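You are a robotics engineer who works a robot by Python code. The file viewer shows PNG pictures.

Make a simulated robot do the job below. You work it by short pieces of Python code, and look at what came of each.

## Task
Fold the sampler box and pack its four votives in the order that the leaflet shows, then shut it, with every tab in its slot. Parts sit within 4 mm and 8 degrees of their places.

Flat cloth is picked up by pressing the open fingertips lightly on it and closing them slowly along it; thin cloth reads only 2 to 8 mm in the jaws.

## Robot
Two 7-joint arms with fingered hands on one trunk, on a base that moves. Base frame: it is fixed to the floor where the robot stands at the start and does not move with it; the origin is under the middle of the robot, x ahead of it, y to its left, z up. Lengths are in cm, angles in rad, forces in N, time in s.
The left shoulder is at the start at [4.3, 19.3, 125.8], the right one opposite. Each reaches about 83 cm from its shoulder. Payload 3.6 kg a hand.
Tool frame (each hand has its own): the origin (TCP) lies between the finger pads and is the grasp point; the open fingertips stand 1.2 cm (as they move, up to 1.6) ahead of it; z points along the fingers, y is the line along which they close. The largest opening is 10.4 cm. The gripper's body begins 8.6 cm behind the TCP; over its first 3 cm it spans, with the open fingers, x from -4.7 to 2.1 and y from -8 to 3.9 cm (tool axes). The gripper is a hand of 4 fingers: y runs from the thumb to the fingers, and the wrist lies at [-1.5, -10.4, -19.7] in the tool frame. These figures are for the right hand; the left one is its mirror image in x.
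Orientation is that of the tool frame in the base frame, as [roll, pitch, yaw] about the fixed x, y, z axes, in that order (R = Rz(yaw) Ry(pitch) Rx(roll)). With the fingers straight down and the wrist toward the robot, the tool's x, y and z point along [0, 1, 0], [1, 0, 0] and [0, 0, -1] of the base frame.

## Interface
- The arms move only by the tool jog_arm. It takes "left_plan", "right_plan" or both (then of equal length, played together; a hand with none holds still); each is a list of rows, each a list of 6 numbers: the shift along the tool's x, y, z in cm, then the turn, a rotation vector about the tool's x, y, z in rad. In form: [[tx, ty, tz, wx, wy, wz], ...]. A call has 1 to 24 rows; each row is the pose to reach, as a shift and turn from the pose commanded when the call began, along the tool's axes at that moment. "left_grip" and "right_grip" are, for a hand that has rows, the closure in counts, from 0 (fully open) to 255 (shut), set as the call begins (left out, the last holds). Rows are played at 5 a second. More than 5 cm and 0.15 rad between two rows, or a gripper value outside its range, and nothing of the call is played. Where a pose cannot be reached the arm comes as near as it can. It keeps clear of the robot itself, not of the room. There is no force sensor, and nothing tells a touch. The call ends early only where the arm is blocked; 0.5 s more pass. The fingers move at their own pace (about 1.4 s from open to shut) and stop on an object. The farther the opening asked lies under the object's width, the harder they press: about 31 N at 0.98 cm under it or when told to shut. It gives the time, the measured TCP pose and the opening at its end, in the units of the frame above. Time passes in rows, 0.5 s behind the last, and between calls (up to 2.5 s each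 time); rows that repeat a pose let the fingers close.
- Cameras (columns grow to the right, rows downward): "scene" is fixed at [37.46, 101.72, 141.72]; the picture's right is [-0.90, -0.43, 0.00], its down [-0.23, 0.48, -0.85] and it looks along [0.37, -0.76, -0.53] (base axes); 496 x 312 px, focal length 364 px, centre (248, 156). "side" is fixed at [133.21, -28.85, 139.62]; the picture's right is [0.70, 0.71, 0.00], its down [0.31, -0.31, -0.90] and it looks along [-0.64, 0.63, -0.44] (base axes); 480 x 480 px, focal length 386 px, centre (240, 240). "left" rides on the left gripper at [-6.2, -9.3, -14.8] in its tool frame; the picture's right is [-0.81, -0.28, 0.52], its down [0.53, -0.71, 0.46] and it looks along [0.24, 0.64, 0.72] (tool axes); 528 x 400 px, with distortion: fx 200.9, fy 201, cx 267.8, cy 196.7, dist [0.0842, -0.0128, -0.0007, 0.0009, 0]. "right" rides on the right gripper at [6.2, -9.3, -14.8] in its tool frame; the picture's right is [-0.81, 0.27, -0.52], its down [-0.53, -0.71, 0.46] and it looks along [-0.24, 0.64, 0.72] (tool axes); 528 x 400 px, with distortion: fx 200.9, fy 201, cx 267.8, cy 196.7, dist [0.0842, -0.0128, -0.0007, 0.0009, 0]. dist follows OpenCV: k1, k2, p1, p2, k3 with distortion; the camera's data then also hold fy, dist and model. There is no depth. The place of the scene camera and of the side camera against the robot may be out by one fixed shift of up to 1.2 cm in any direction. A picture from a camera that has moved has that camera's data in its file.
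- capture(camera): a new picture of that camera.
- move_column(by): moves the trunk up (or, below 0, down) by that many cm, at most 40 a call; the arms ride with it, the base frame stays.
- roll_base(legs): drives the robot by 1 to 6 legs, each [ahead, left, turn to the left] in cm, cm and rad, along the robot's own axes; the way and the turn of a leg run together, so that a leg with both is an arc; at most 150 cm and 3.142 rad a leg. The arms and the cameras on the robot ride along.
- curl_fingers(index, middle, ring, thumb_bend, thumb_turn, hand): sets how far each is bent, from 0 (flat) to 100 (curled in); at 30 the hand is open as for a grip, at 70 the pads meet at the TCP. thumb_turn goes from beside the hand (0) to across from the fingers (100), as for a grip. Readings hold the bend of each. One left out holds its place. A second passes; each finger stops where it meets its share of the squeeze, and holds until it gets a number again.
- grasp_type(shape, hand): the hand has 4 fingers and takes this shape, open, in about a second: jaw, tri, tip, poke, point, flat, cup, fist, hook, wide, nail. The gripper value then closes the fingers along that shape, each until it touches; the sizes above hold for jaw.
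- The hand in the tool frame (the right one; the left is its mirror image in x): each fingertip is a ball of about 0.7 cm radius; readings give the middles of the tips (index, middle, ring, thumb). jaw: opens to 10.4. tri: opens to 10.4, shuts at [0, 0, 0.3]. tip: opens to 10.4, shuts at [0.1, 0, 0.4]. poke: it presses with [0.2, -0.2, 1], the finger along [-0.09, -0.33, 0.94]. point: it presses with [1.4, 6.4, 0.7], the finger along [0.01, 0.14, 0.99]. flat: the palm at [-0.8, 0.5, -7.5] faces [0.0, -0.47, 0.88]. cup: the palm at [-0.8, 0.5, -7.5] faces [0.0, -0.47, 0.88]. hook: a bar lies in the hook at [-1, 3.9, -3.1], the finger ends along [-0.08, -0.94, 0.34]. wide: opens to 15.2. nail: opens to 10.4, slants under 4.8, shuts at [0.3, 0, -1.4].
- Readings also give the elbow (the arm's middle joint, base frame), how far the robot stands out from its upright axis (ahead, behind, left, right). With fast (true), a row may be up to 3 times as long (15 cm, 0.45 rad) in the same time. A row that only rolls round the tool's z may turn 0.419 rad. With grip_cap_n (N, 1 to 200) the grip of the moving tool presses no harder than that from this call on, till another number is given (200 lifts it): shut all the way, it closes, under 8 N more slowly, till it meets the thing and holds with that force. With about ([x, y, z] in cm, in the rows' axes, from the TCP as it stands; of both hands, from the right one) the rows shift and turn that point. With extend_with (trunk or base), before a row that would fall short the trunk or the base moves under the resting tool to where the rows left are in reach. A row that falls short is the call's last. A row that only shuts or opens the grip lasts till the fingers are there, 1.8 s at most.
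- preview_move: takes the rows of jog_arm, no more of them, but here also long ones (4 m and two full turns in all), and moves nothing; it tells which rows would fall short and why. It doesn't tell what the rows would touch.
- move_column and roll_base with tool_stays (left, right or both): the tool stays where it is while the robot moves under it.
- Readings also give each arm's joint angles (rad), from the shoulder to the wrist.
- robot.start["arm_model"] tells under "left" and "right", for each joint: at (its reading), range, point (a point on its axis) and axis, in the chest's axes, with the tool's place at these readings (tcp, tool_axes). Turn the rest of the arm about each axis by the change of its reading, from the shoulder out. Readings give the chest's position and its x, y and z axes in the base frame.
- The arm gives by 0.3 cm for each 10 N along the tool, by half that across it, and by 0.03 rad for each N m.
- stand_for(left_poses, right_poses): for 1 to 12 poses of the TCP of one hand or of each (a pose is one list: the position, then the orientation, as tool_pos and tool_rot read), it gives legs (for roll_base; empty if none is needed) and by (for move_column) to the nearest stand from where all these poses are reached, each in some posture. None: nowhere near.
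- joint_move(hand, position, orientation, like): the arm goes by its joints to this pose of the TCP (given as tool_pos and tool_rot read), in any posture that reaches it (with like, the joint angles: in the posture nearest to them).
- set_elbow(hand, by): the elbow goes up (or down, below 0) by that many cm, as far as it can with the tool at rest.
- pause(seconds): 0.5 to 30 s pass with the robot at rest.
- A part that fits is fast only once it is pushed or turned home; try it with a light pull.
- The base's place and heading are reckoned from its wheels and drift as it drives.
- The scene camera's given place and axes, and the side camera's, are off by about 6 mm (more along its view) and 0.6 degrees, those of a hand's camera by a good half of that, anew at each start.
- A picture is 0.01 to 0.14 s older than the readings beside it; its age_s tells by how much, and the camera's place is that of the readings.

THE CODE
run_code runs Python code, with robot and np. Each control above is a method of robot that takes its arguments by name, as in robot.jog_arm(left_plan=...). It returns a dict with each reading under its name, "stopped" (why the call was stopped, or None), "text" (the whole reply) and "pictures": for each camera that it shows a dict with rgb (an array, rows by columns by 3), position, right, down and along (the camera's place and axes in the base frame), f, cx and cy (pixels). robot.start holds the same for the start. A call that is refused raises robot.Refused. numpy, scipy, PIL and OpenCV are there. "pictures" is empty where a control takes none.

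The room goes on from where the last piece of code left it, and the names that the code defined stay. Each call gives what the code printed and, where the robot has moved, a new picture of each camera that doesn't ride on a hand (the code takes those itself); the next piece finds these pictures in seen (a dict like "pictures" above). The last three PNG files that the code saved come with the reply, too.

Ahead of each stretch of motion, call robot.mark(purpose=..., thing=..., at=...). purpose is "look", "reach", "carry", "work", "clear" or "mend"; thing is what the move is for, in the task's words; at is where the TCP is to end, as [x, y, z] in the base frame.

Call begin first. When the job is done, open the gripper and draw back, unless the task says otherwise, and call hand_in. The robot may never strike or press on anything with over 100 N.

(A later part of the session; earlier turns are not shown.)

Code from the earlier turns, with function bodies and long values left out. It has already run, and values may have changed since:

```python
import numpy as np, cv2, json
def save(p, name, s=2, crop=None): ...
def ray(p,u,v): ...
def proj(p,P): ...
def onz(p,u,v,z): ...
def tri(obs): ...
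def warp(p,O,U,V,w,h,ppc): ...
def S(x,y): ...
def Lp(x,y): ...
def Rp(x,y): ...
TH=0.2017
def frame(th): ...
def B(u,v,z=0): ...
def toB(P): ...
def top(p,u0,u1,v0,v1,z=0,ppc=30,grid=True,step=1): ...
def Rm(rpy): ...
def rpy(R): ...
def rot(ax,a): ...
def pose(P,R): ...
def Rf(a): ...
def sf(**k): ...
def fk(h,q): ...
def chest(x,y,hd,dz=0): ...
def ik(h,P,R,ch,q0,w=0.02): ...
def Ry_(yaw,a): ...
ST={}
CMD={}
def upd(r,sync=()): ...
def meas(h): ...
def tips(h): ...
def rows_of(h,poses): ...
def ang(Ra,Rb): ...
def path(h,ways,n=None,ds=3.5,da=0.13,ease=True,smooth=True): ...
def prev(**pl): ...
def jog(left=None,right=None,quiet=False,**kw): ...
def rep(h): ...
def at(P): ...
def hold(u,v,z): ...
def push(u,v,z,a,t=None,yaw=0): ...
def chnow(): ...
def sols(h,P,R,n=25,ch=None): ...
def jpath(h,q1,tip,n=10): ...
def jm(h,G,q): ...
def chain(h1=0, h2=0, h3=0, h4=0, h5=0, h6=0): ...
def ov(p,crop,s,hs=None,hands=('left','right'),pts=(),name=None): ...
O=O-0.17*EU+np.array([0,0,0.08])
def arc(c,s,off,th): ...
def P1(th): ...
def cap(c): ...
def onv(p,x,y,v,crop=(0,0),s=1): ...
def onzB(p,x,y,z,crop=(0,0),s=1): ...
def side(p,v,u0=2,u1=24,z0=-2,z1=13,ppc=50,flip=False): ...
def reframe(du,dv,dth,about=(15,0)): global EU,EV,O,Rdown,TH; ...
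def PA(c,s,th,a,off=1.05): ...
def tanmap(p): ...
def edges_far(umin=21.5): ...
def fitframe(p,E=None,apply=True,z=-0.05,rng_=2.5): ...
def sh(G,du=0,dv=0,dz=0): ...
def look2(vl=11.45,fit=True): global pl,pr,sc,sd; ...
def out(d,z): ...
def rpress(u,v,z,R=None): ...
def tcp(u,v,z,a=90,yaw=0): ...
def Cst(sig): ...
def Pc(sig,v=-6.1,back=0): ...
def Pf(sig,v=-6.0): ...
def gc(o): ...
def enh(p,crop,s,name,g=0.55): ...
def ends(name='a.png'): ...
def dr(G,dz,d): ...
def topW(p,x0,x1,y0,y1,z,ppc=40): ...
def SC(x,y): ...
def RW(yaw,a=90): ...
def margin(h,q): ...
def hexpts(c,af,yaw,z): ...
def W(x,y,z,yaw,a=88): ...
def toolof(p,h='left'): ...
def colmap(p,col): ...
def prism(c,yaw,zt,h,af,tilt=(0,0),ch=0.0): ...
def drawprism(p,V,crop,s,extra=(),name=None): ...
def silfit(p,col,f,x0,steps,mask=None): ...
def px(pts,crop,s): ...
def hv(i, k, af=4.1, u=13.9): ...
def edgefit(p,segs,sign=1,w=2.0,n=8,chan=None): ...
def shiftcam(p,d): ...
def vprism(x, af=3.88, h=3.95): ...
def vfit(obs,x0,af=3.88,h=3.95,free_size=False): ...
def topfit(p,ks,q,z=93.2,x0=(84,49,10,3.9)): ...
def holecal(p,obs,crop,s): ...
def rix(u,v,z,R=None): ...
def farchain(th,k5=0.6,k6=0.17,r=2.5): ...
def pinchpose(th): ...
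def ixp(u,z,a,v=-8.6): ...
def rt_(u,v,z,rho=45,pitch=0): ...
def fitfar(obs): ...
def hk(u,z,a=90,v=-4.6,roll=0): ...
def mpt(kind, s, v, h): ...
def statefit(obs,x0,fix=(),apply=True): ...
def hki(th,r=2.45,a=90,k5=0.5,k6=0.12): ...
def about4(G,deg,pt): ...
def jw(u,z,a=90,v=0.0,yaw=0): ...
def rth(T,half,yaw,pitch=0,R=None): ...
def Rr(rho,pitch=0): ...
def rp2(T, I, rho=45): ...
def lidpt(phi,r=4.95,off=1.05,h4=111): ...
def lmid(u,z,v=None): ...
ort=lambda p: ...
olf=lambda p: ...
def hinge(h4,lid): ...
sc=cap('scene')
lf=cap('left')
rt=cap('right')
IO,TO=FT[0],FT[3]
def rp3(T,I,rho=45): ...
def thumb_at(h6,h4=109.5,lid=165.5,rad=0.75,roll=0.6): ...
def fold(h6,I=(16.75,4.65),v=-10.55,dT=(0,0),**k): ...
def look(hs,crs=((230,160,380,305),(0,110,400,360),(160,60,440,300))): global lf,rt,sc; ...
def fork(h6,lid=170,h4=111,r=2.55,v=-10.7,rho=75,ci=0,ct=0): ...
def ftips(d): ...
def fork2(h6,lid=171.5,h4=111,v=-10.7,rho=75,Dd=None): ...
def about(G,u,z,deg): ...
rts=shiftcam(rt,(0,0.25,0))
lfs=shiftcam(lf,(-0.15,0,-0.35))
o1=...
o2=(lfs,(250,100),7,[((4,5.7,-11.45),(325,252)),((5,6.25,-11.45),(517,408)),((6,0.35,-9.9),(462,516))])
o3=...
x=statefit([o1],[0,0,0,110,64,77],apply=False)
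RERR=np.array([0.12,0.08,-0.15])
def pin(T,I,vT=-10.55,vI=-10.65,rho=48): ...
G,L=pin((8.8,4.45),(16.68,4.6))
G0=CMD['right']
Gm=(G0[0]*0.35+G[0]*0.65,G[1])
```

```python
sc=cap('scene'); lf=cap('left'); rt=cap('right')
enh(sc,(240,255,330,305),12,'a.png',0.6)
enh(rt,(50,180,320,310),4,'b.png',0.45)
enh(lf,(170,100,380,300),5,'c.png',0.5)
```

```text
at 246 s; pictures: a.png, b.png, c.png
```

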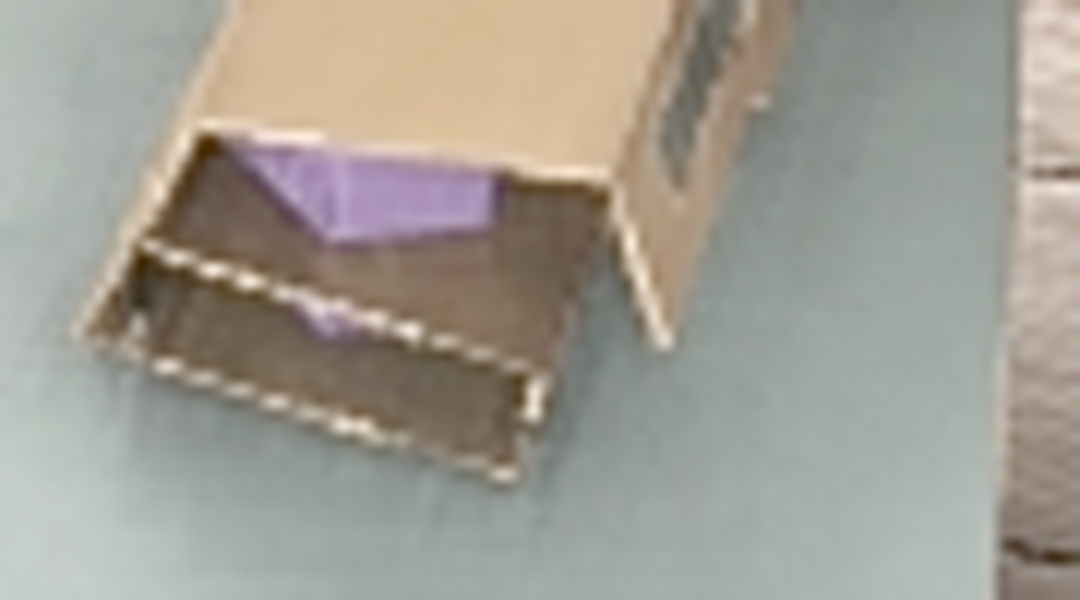

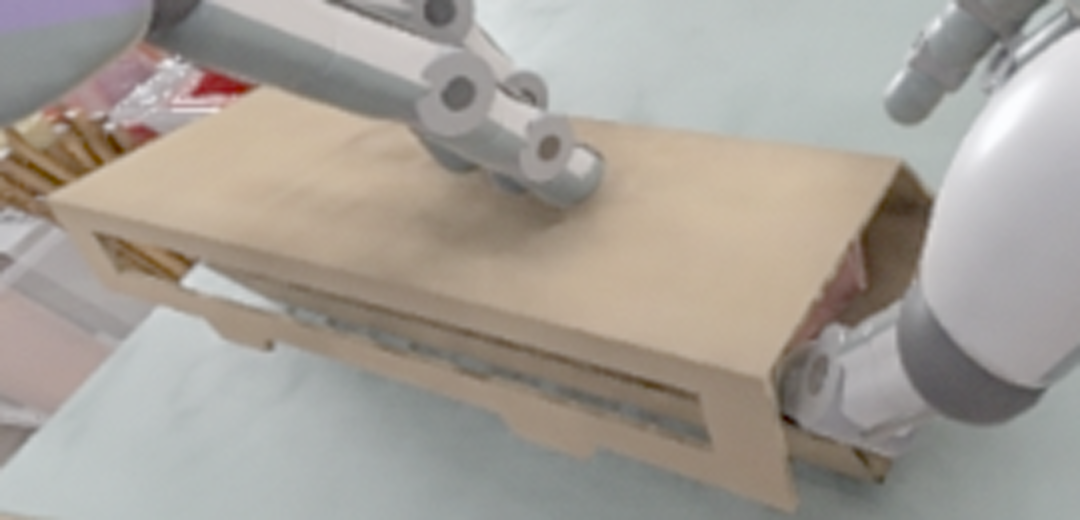

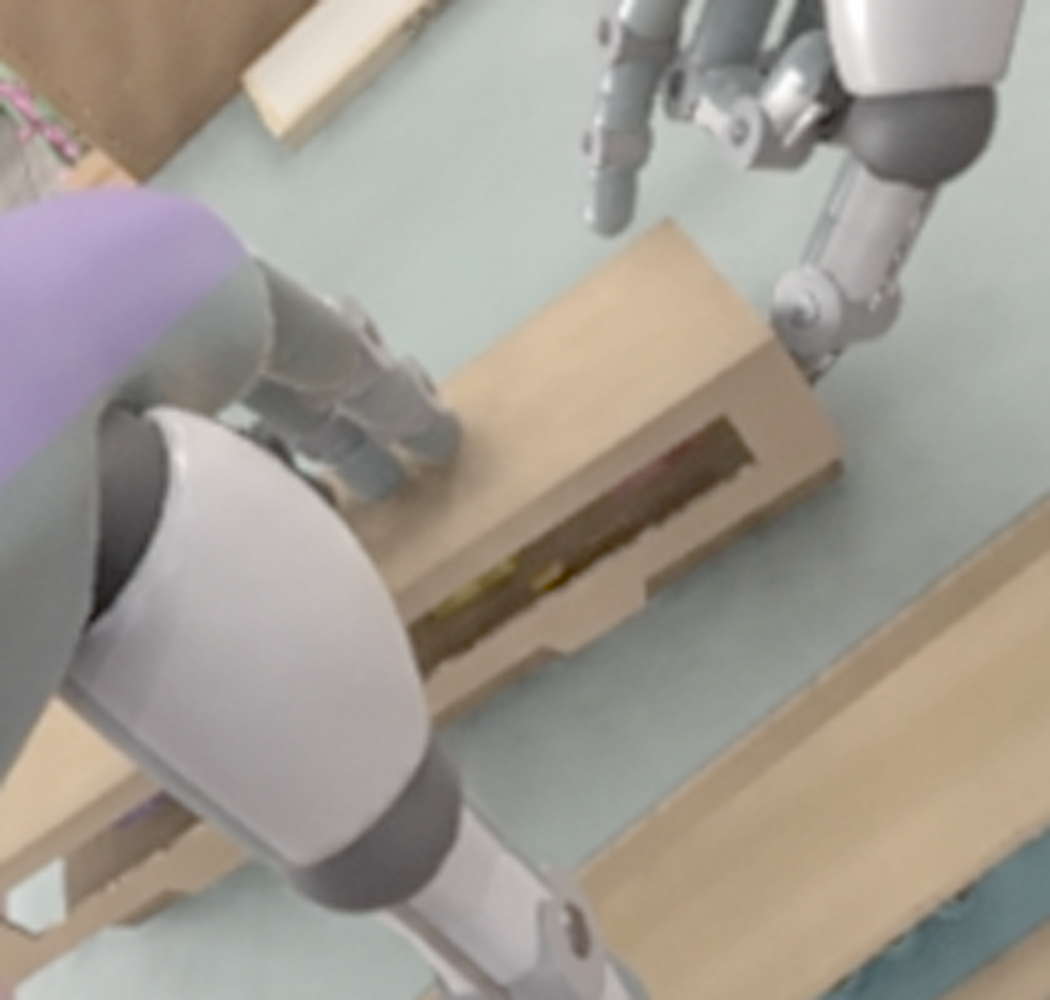

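```python
r=upd(robot.pause(seconds=0.5))
rts=shiftcam(rt,(0,0.25,0)); lfs=shiftcam(lf,(-0.15,0,-0.35))
o1=(rts,(50,180),4,[((4,5.7,11.45),(262,86)),((4,5.7,-11.45),(902,157)),((5,6.25,11.45),(45,198)),((5,6.25,-11.45),(766,378)),((6,2.9,-11.45),(797,512)),((6,2.9,11.45),(100,285)),((6,0.4,9.9),(92,232)),((6,2.05,9.9),(117,272)),((6,0.4,-9.9),(697,396)),((6,2.05,-9.9),(712,449)),(('t',(10.3,-0.1),-11.45),(886,483))])
o2=(lfs,(170,100),5,[((4,5.7,-11.45),(668,217)),((5,6.25,-11.45),(776,336)),((6,2.9,-11.45),(845,455)),((6,0.4,-9.9),(727,416)),((6,2.05,-9.9),(756,459))])
o3=(sc,(240,255),12,[(('t',(10.35,0),11.45),(513,478)),(('t',(10.35,2.47),11.45),(543,378)),(('t',(17.5,0),11.45),(80,335)),((4,5.6,11.45),(197,127)),((5,6.2,11.45),(612,184)),((6,2.9,11.45),(667,348))])
x=statefit([o1,o2,o3],[0,0,-5,110,62,77])
print(np.round(chain(90,90,90,*x[3:6]),2),TH,O)
rep('right'); print(ST['right_fingertips']); rep('left')
look((90,90,90,*x[3:6]))
```

```text
[ -0.34   0.36  -5.43 111.49  54.57  83.3 ] [ 3.8  0.4  0.1  1.9  0.6  2.8  0.5  3.  -0.6  0.3  0.6  2.1 -0.7 -1.
  0.5  1.5  0.5 -2.8  0.9  1.4 -0.3  1.9 -0.7  0.4 -1.5  0.7 -1.5 -1.7
 -4.1 -2.8 -1.5  0.4  1.   0.3 -0.8 -0.8 -1.3 -0.1 -0.   0.5  0.3 -0.1
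  0.6 -0.8]
[[16.5   0.4 ]
 [16.5   2.5 ]
 [10.5   2.5 ]
 [10.5   0.  ]
 [17.5   0.  ]
 [15.45  5.21]
 [ 9.43  6.7 ]
 [ 8.41  3.99]] 0.07752546445146076 [39.97 50.16 87.98]
right t 248.5 tcpB [ 14.23 -11.33   4.72] err [ 0.08 -0.06 -0.23] rot err [-0.   0.2 -0.2] open 6.11 bend [46.0, 93.0, 95.0, 47.0, 100.0]
   tipsB [[17.97, -10.77, 4.46], [14.03, -15.42, 7.27], [13.94, -17.19, 6.54], [10.45, -11.37, 4.45]] q [1.065, -0.129, -1.564, 1.6, -0.052, -1.018, 2.051]
[[-0.05, 3.77, 0.44], [-0.81, -0.44, -4.73], [-2.53, -0.67, -5.55], [0.0, -3.77, 0.31]]
left t 248.5 tcpB [ 6.56 -3.98  7.23] err [-0.1   0.21  0.25] rot err [ 0.2 -0.3 -0.2] open 9.62 bend [31.0, 30.0, 30.0, 34.0, 97.0]
   tipsB [[12.39, -4.74, 6.97], [12.5, -3.1, 6.84], [12.66, -1.5, 7.28], [0.53, -3.72, 7.01]] q [-0.571, 0.602, 0.908, 2.409, 1.045, -1.173, -0.017]
at 249 s; pictures: scene, side, a.png, b.png, c.png
```

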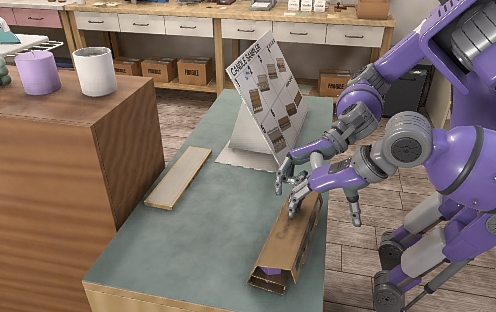

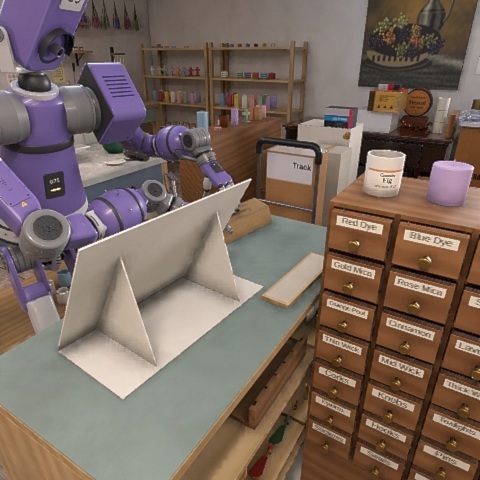

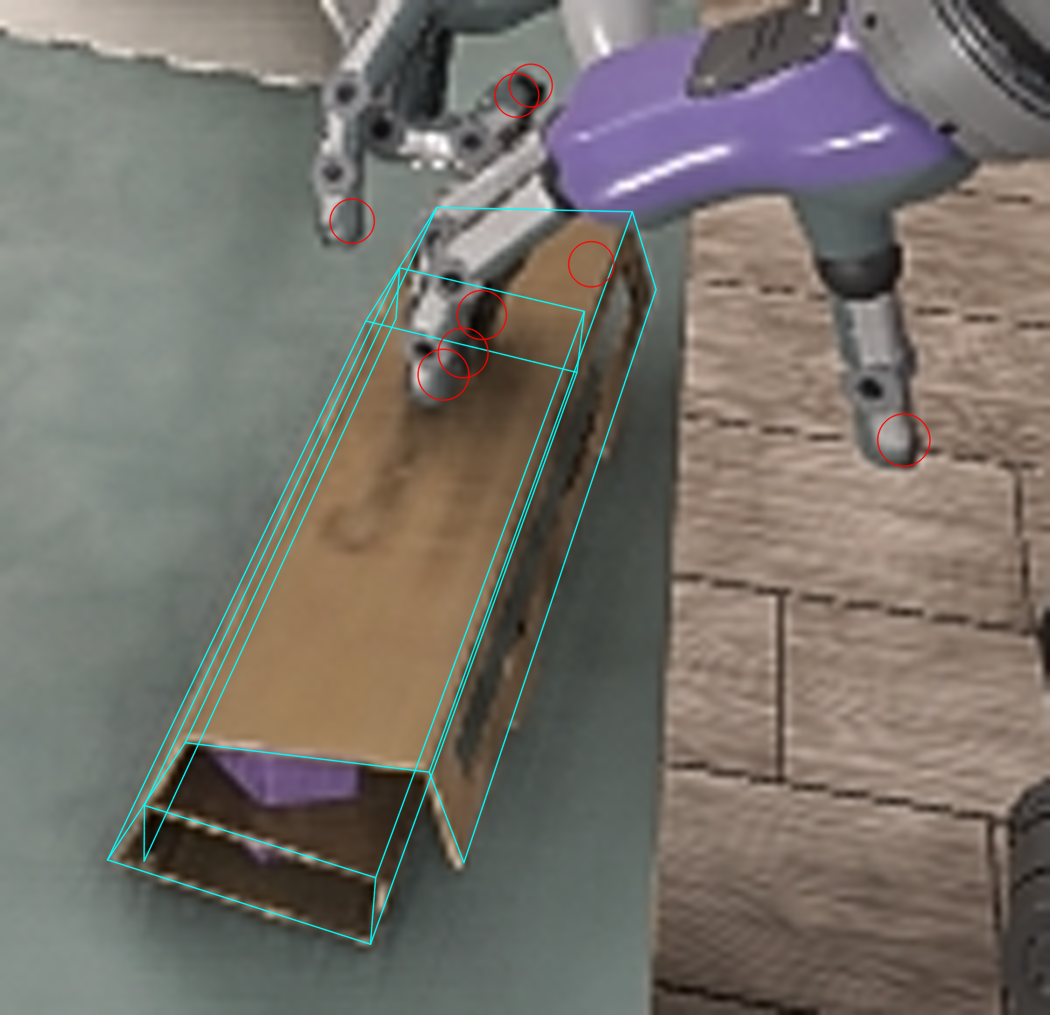

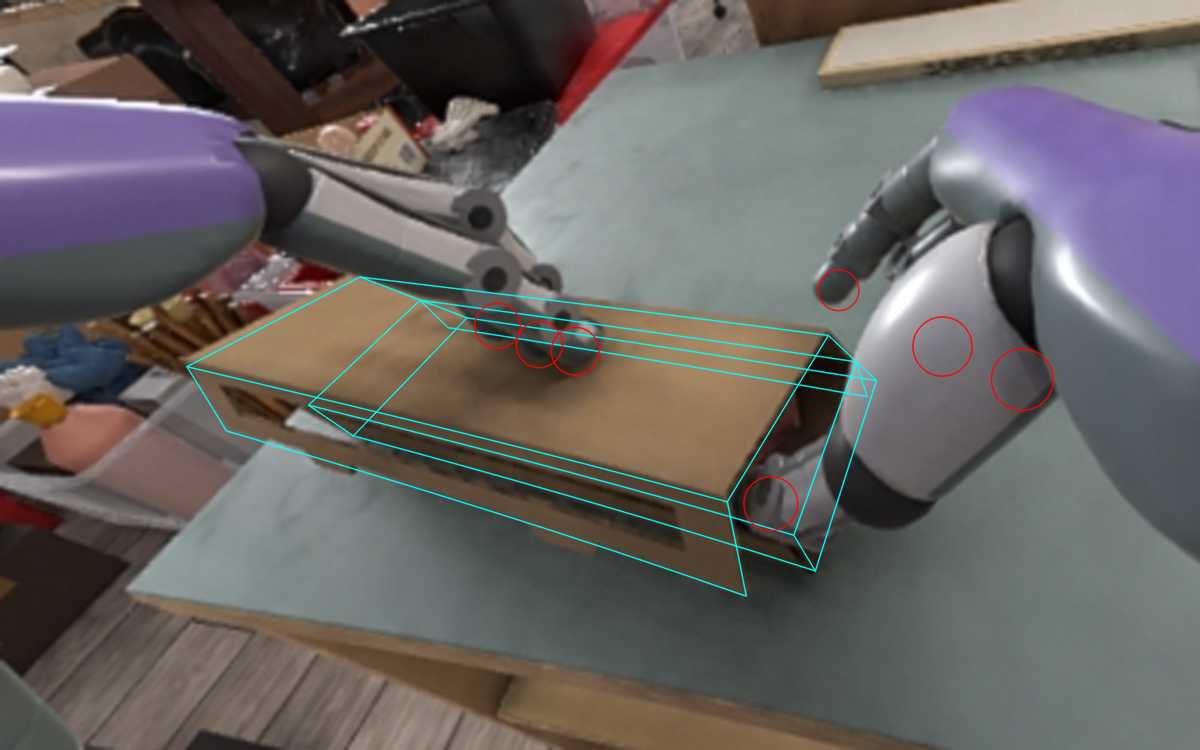

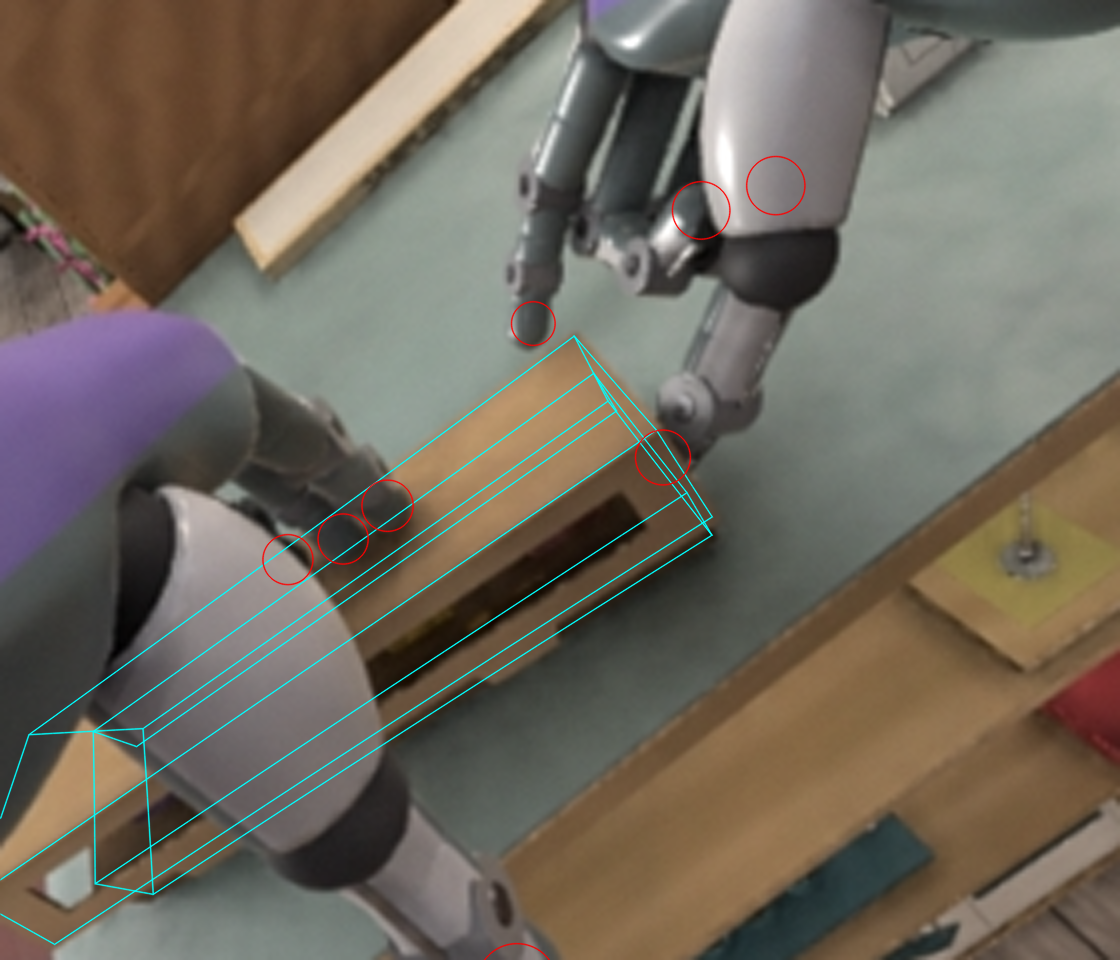

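```python
RERR=np.array([0.1,0.0,-0.15])
G0=CMD['right']; Ga=sh(G0,0,-1.9,0)
Gb,L=pin((9.2,1.6),(18.25,1.35),-13.0,-13.0,42); Gc,L=pin((9.2,1.3),(18.25,1.05),-10.6,-10.6,42); print(L,gc(L-1.45))
pr=path('right',[Ga,Gb,Gc],ds=1.5,da=0.1)
r=prev(right=pr); L1=sh(CMD['left'],2.05,0,-0.03); r2=prev(left=[L1])
if 'every row is in reach' in r['text'] and 'every row is in reach' in r2['text']:
    robot.mark(purpose='reach',thing="foot of the sampler box, as a backstop",at=at(Gc[0]))
    jog(right=pr,right_grip=68,grip_cap_n=10)
    print(ST['right_fingertips'])
    robot.mark(purpose='work',thing="lid of the sampler box",at=at(L1[0]))
    jog(left=path('left',[sh(CMD['left'],1.0,0,0.03),L1],n=7))
    look((90,90,90,88,84,82))
```

```text
9.053452380169679 69
every row is in reach
right fingertips at the last pose, as now bent (base frame): [[58.2, 40.9, 89.1], [54.4, 36.7, 92.5], [54.2, 34.8, 91.9], [50.7, 40.4, 89.3]]
every row is in reach
left fingertips at the last pose, as now bent (base frame): [[54.7, 46.5, 94.9], [54.8, 48.2, 94.7], [54.8, 49.8, 95.1], [42.9, 46.5, 94.9]]
right t 252.7 tcpB [ 13.74 -10.72   1.57] err [-0.    0.1  -0.03] rot err [-0.3  0.3 -0.1] open 7.91 bend [40.0, 93.0, 95.0, 40.0, 100.0]
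   tipsB [[18.28, -10.46, 1.18], [13.33, -14.47, 4.57], [13.07, -16.3, 4.04], [9.11, -10.43, 1.48]] q [1.033, -0.216, -1.592, 1.489, -0.052, -1.129, 2.061]
[[0.04, 4.54, 0.42], [-0.81, -0.44, -4.73], [-2.53, -0.67, -5.55], [0.06, -4.63, 0.31]]
left t 254.5 tcpB [ 8.73 -3.98  7.3 ] err [0.01 0.21 0.35] rot err [ 0.1 -0.2 -0.3] open 9.63 bend [31.0, 30.0, 30.0, 34.0, 97.0]
   tipsB [[14.61, -4.69, 7.21], [14.7, -3.07, 6.94], [14.83, -1.51, 7.33], [2.7, -3.7, 7.09]] q [-0.513, 0.668, 0.859, 2.374, 1.018, -1.183, 0.035]
at 255 s; pictures: scene, side, a.png, b.png, c.png
```

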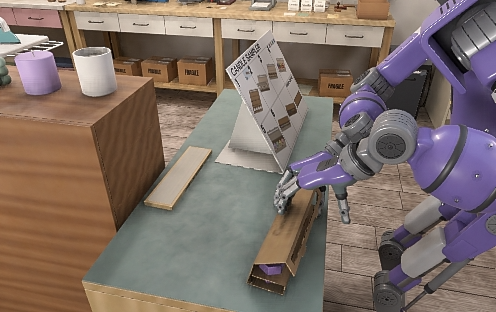

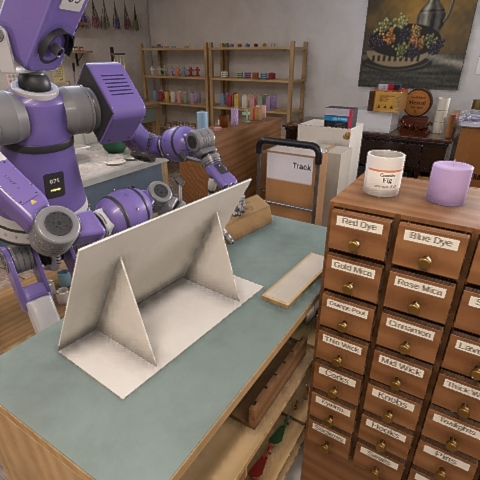

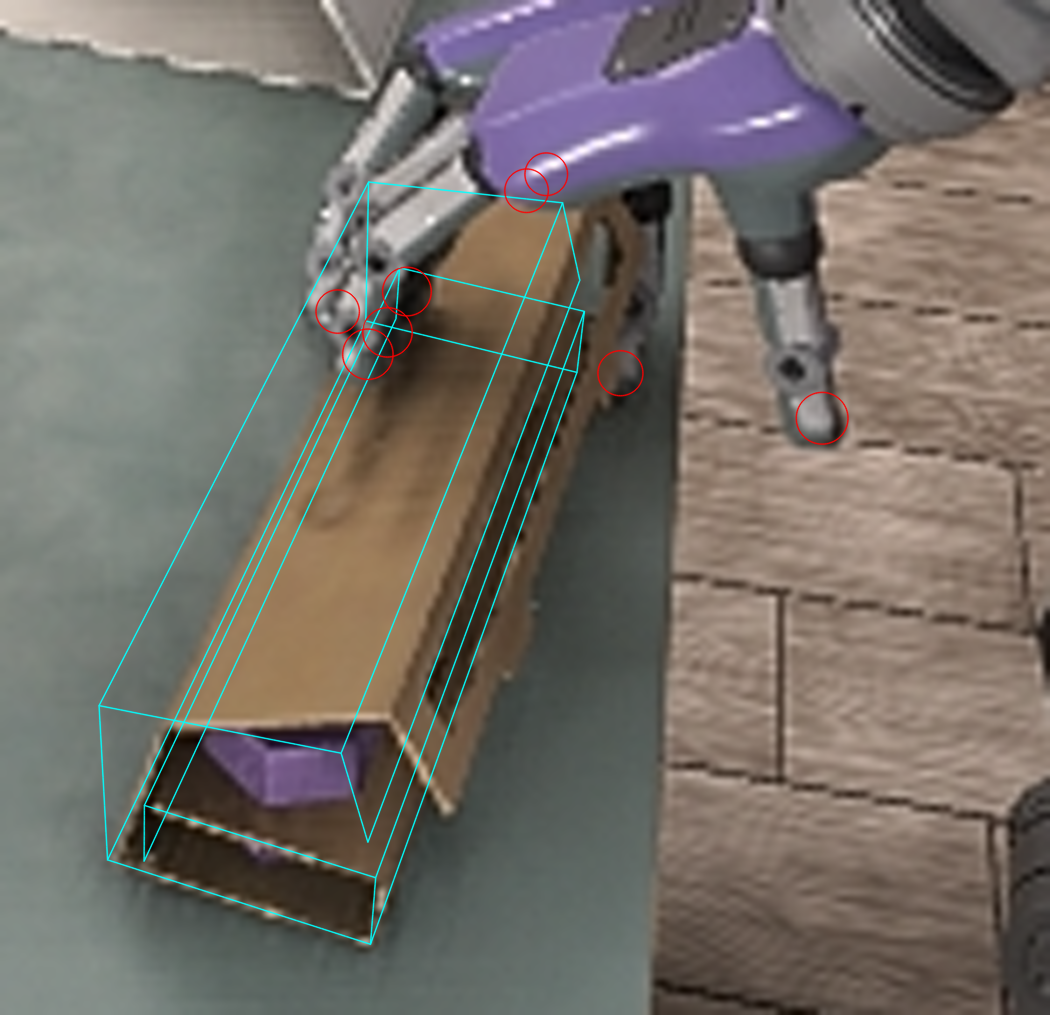

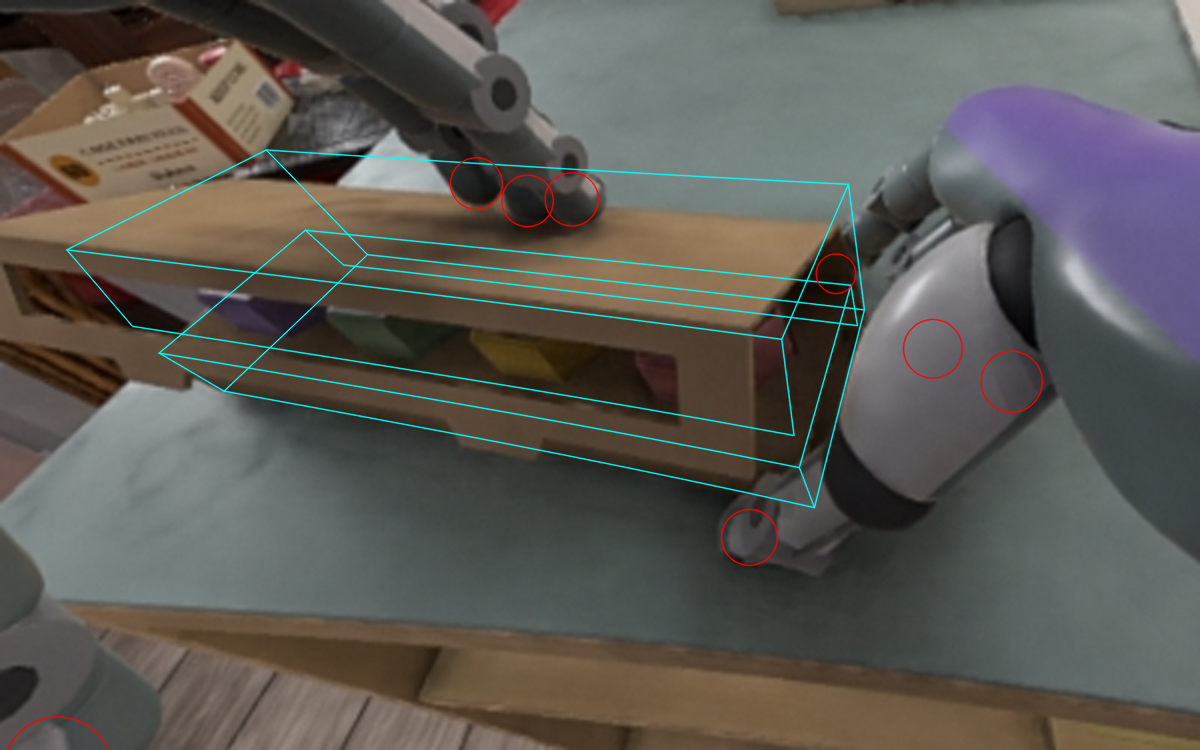

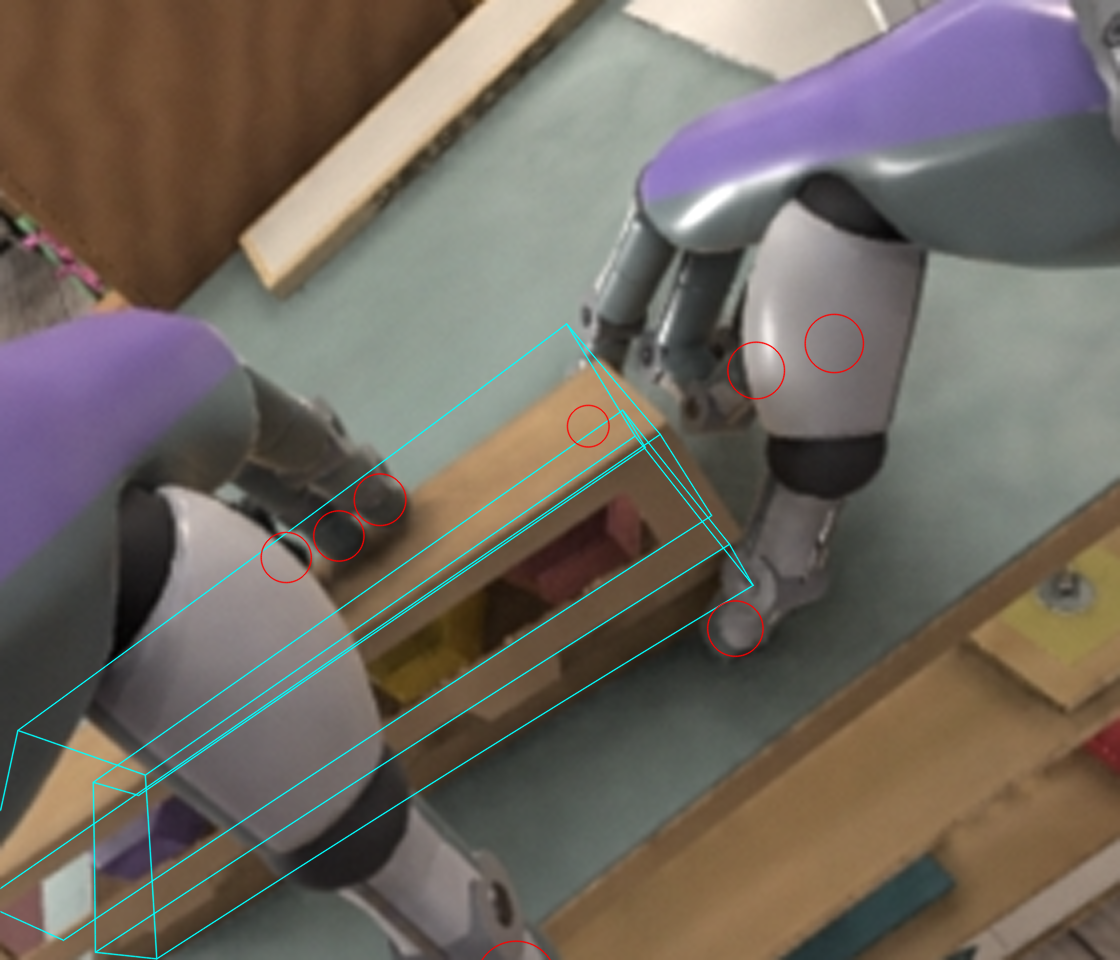

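```python
rts=shiftcam(rt,(0,0.25,0)); lfs=shiftcam(lf,(-0.15,0,-0.35))
o1=(rts,(0,110),3,[((4,5.7,-11.45),(838,221)),((5,6.25,-11.45),(751,327)),((6,2.9,-11.45),(753,483)),((6,0.4,9.9),(5,264)),((6,2.05,9.9),(22,314)),((6,0.4,-9.9),(676,353)),((6,2.05,-9.9),(678,423))])
o2=(lfs,(160,60),4,[((4,5.7,-11.45),(598,362)),((5,6.25,-11.45),(662,418)),((6,0.4,-9.9),(625,493)),((6,2.05,-9.9),(654,537))])
o3=(sc,(230,160),7,[(('t',(10.35,0),11.45),(375,942)),(('t',(10.35,2.47),11.45),(385,885)),(('t',(17.5,0),11.45),(115,858)),((4,5.6,11.45),(160,728)),((5,6.2,11.45),(390,715)),((6,2.9,11.45),(452,813))])
x=statefit([o1,o2,o3],[0,0,0,106,47,82],apply=False)
print(np.round(chain(90,90,90,*x[3:6]),2))
sc=cap('scene'); lf=cap('left'); rt=cap('right')
enh(sc,(235,245,325,305),11,'a.png',0.6)
ov(shiftcam(rt,(0,0.25,0)),(0,140,320,310),3.5,hs=(90,90,90,*x[3:6]),name='b.png')
enh(rt,(0,140,320,310),3.5,'c.png',0.5)
```

```text
[ -0.03  -0.06   0.08 104.15  51.32  79.74] [-0.2  1.1  0.   4.1 -0.3 -1.  -0.4 -1.7 -0.2  1.3  0.5 -1.8  0.6  1.1
 -1.3 -2.1  0.8  1.1 -3.4 -3.3 -0.2  0.5  0.5  0.3 -0.2 -1.  -0.8  0.
  0.2 -0.2  0.1  0.5  0.2 -0.6]
[[16.5   0.4 ]
 [16.5   2.5 ]
 [10.5   2.5 ]
 [10.5   0.  ]
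 [17.5   0.  ]
 [16.13  5.43]
 [10.49  8.  ]
 [ 8.84  5.62]]
at 257 s; pictures: a.png, b.png, c.png
```

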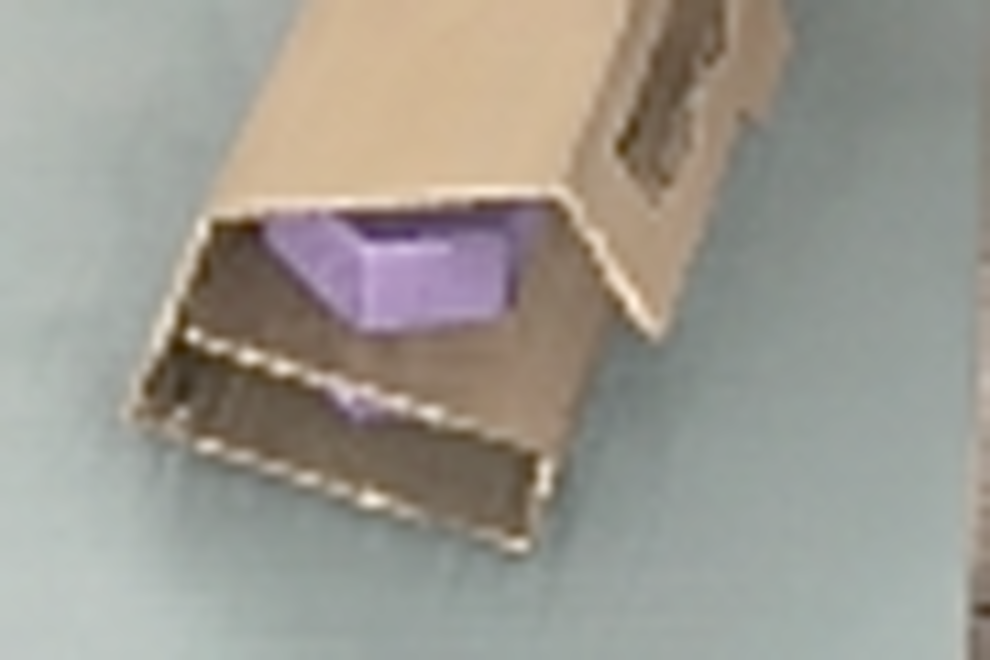

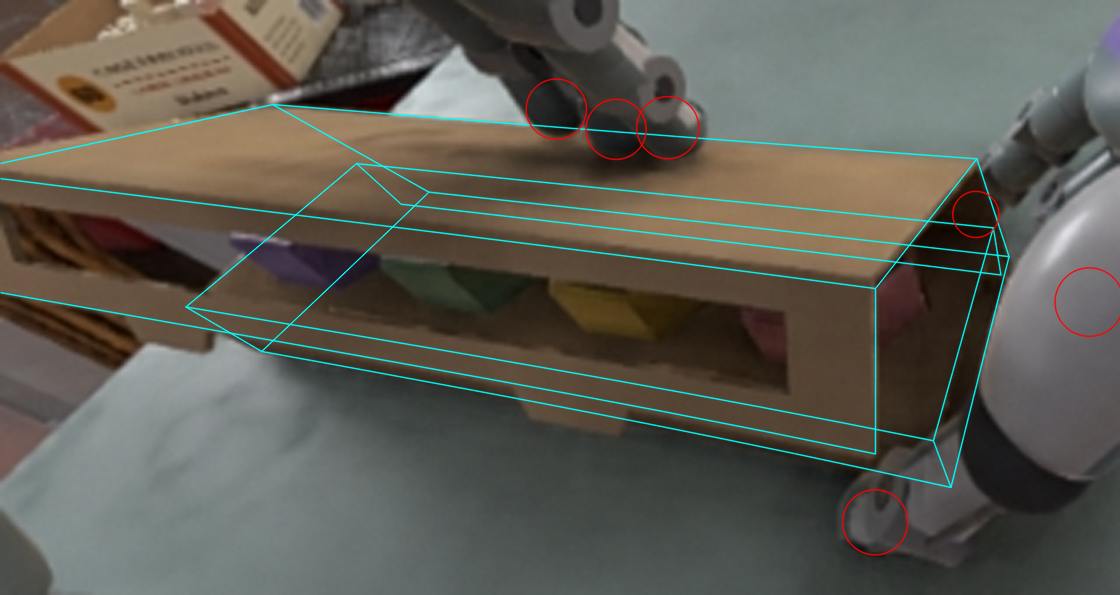

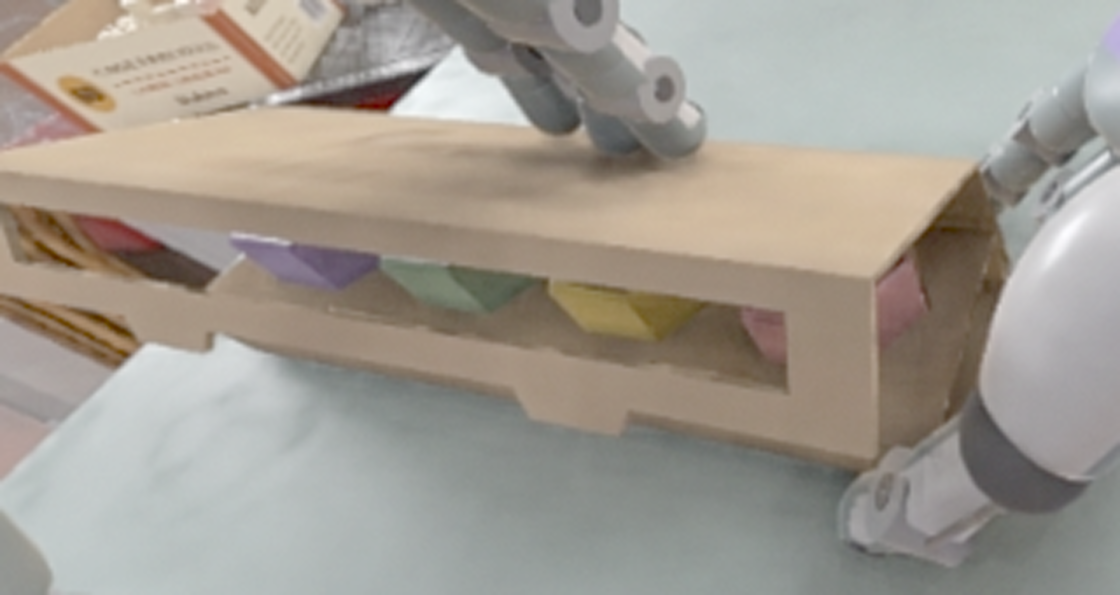

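```python
RERR=np.array([0.03,0.1,-0.05])
G0=CMD['right']; Ga=sh(G0,-1.0,-1.9,0.3)
Gb,L=pin((8.0,6.75),(18.25,1.25),-12.8,-12.6,42); Gc,L=pin((8.05,6.8),(18.25,1.15),-10.5,-10.4,42); print(L)
pr=path('right',[Ga,Gb,Gc],ds=1.6,da=0.1)
for P,R in pr: print(np.round(toB(P+R@TO),1),np.round(toB(P+R@IO),1))
r=prev(right=pr)
if 'every row is in reach' in r['text']:
    robot.mark(purpose='mend',thing="window flap of the sampler box",at=at(Gc[0]))
    jog(right=pr,right_grip=0,grip_cap_n=10)
    print(ST['right_fingertips']); rep('left')
    look((90,90,90,104.15,51.3,80))
```

```text
11.660724677308867
[  7.4 -11.3   1.7] [ 19.  -11.3   1.5]
[  6.9 -12.4   2. ] [ 18.5 -12.4   1.7]
[  6.9 -12.6   2.9] [ 18.4 -12.6   1.6]
[  7.1 -12.7   3.9] [ 18.4 -12.6   1.5]
[  7.3 -12.8   4.9] [ 18.4 -12.7   1.4]
[  7.6 -12.8   5.9] [ 18.3 -12.7   1.3]
[  8.  -12.6   6.7] [ 18.2 -12.4   1.2]
[  8.  -11.4   6.8] [ 18.2 -11.2   1.2]
[  8.  -10.6   6.8] [ 18.2 -10.5   1.2]
every row is in reach
right fingertips at the last pose, as now bent (base frame): [[57.9, 41.1, 89.5], [55.5, 36.9, 94.7], [55.1, 35.0, 94.4], [50.0, 40.4, 94.0]]
right t 261.4 tcpB [ 13.45 -10.73   3.9 ] err [ 0.11 -0.04 -0.14] rot err [ 0.1  0.  -0.1] open 9.18 bend [31.0, 93.0, 95.0, 36.0, 98.0]
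   tipsB [[18.41, -10.63, 0.98], [14.5, -14.5, 6.71], [14.03, -16.33, 6.35], [8.13, -10.71, 6.72]] q [1.264, -0.222, -1.525, 1.419, 0.66, -1.08, 2.042]
[[-0.02, 5.75, 0.19], [-0.81, -0.44, -4.73], [-2.53, -0.67, -5.55], [-0.07, -6.02, 0.09]]
left t 261.4 tcpB [ 8.73 -3.96  7.28] err [0.01 0.23 0.33] rot err [ 0.1 -0.2 -0.3] open 9.63 bend [31.0, 30.0, 30.0, 34.0, 97.0]
   tipsB [[14.55, -4.72, 7.11], [14.74, -3.04, 6.92], [14.83, -1.49, 7.31], [2.7, -3.68, 7.07]] q [-0.513, 0.668, 0.857, 2.374, 1.016, -1.183, 0.035]
at 262 s; pictures: scene, side, a.png, b.png, c.png
```

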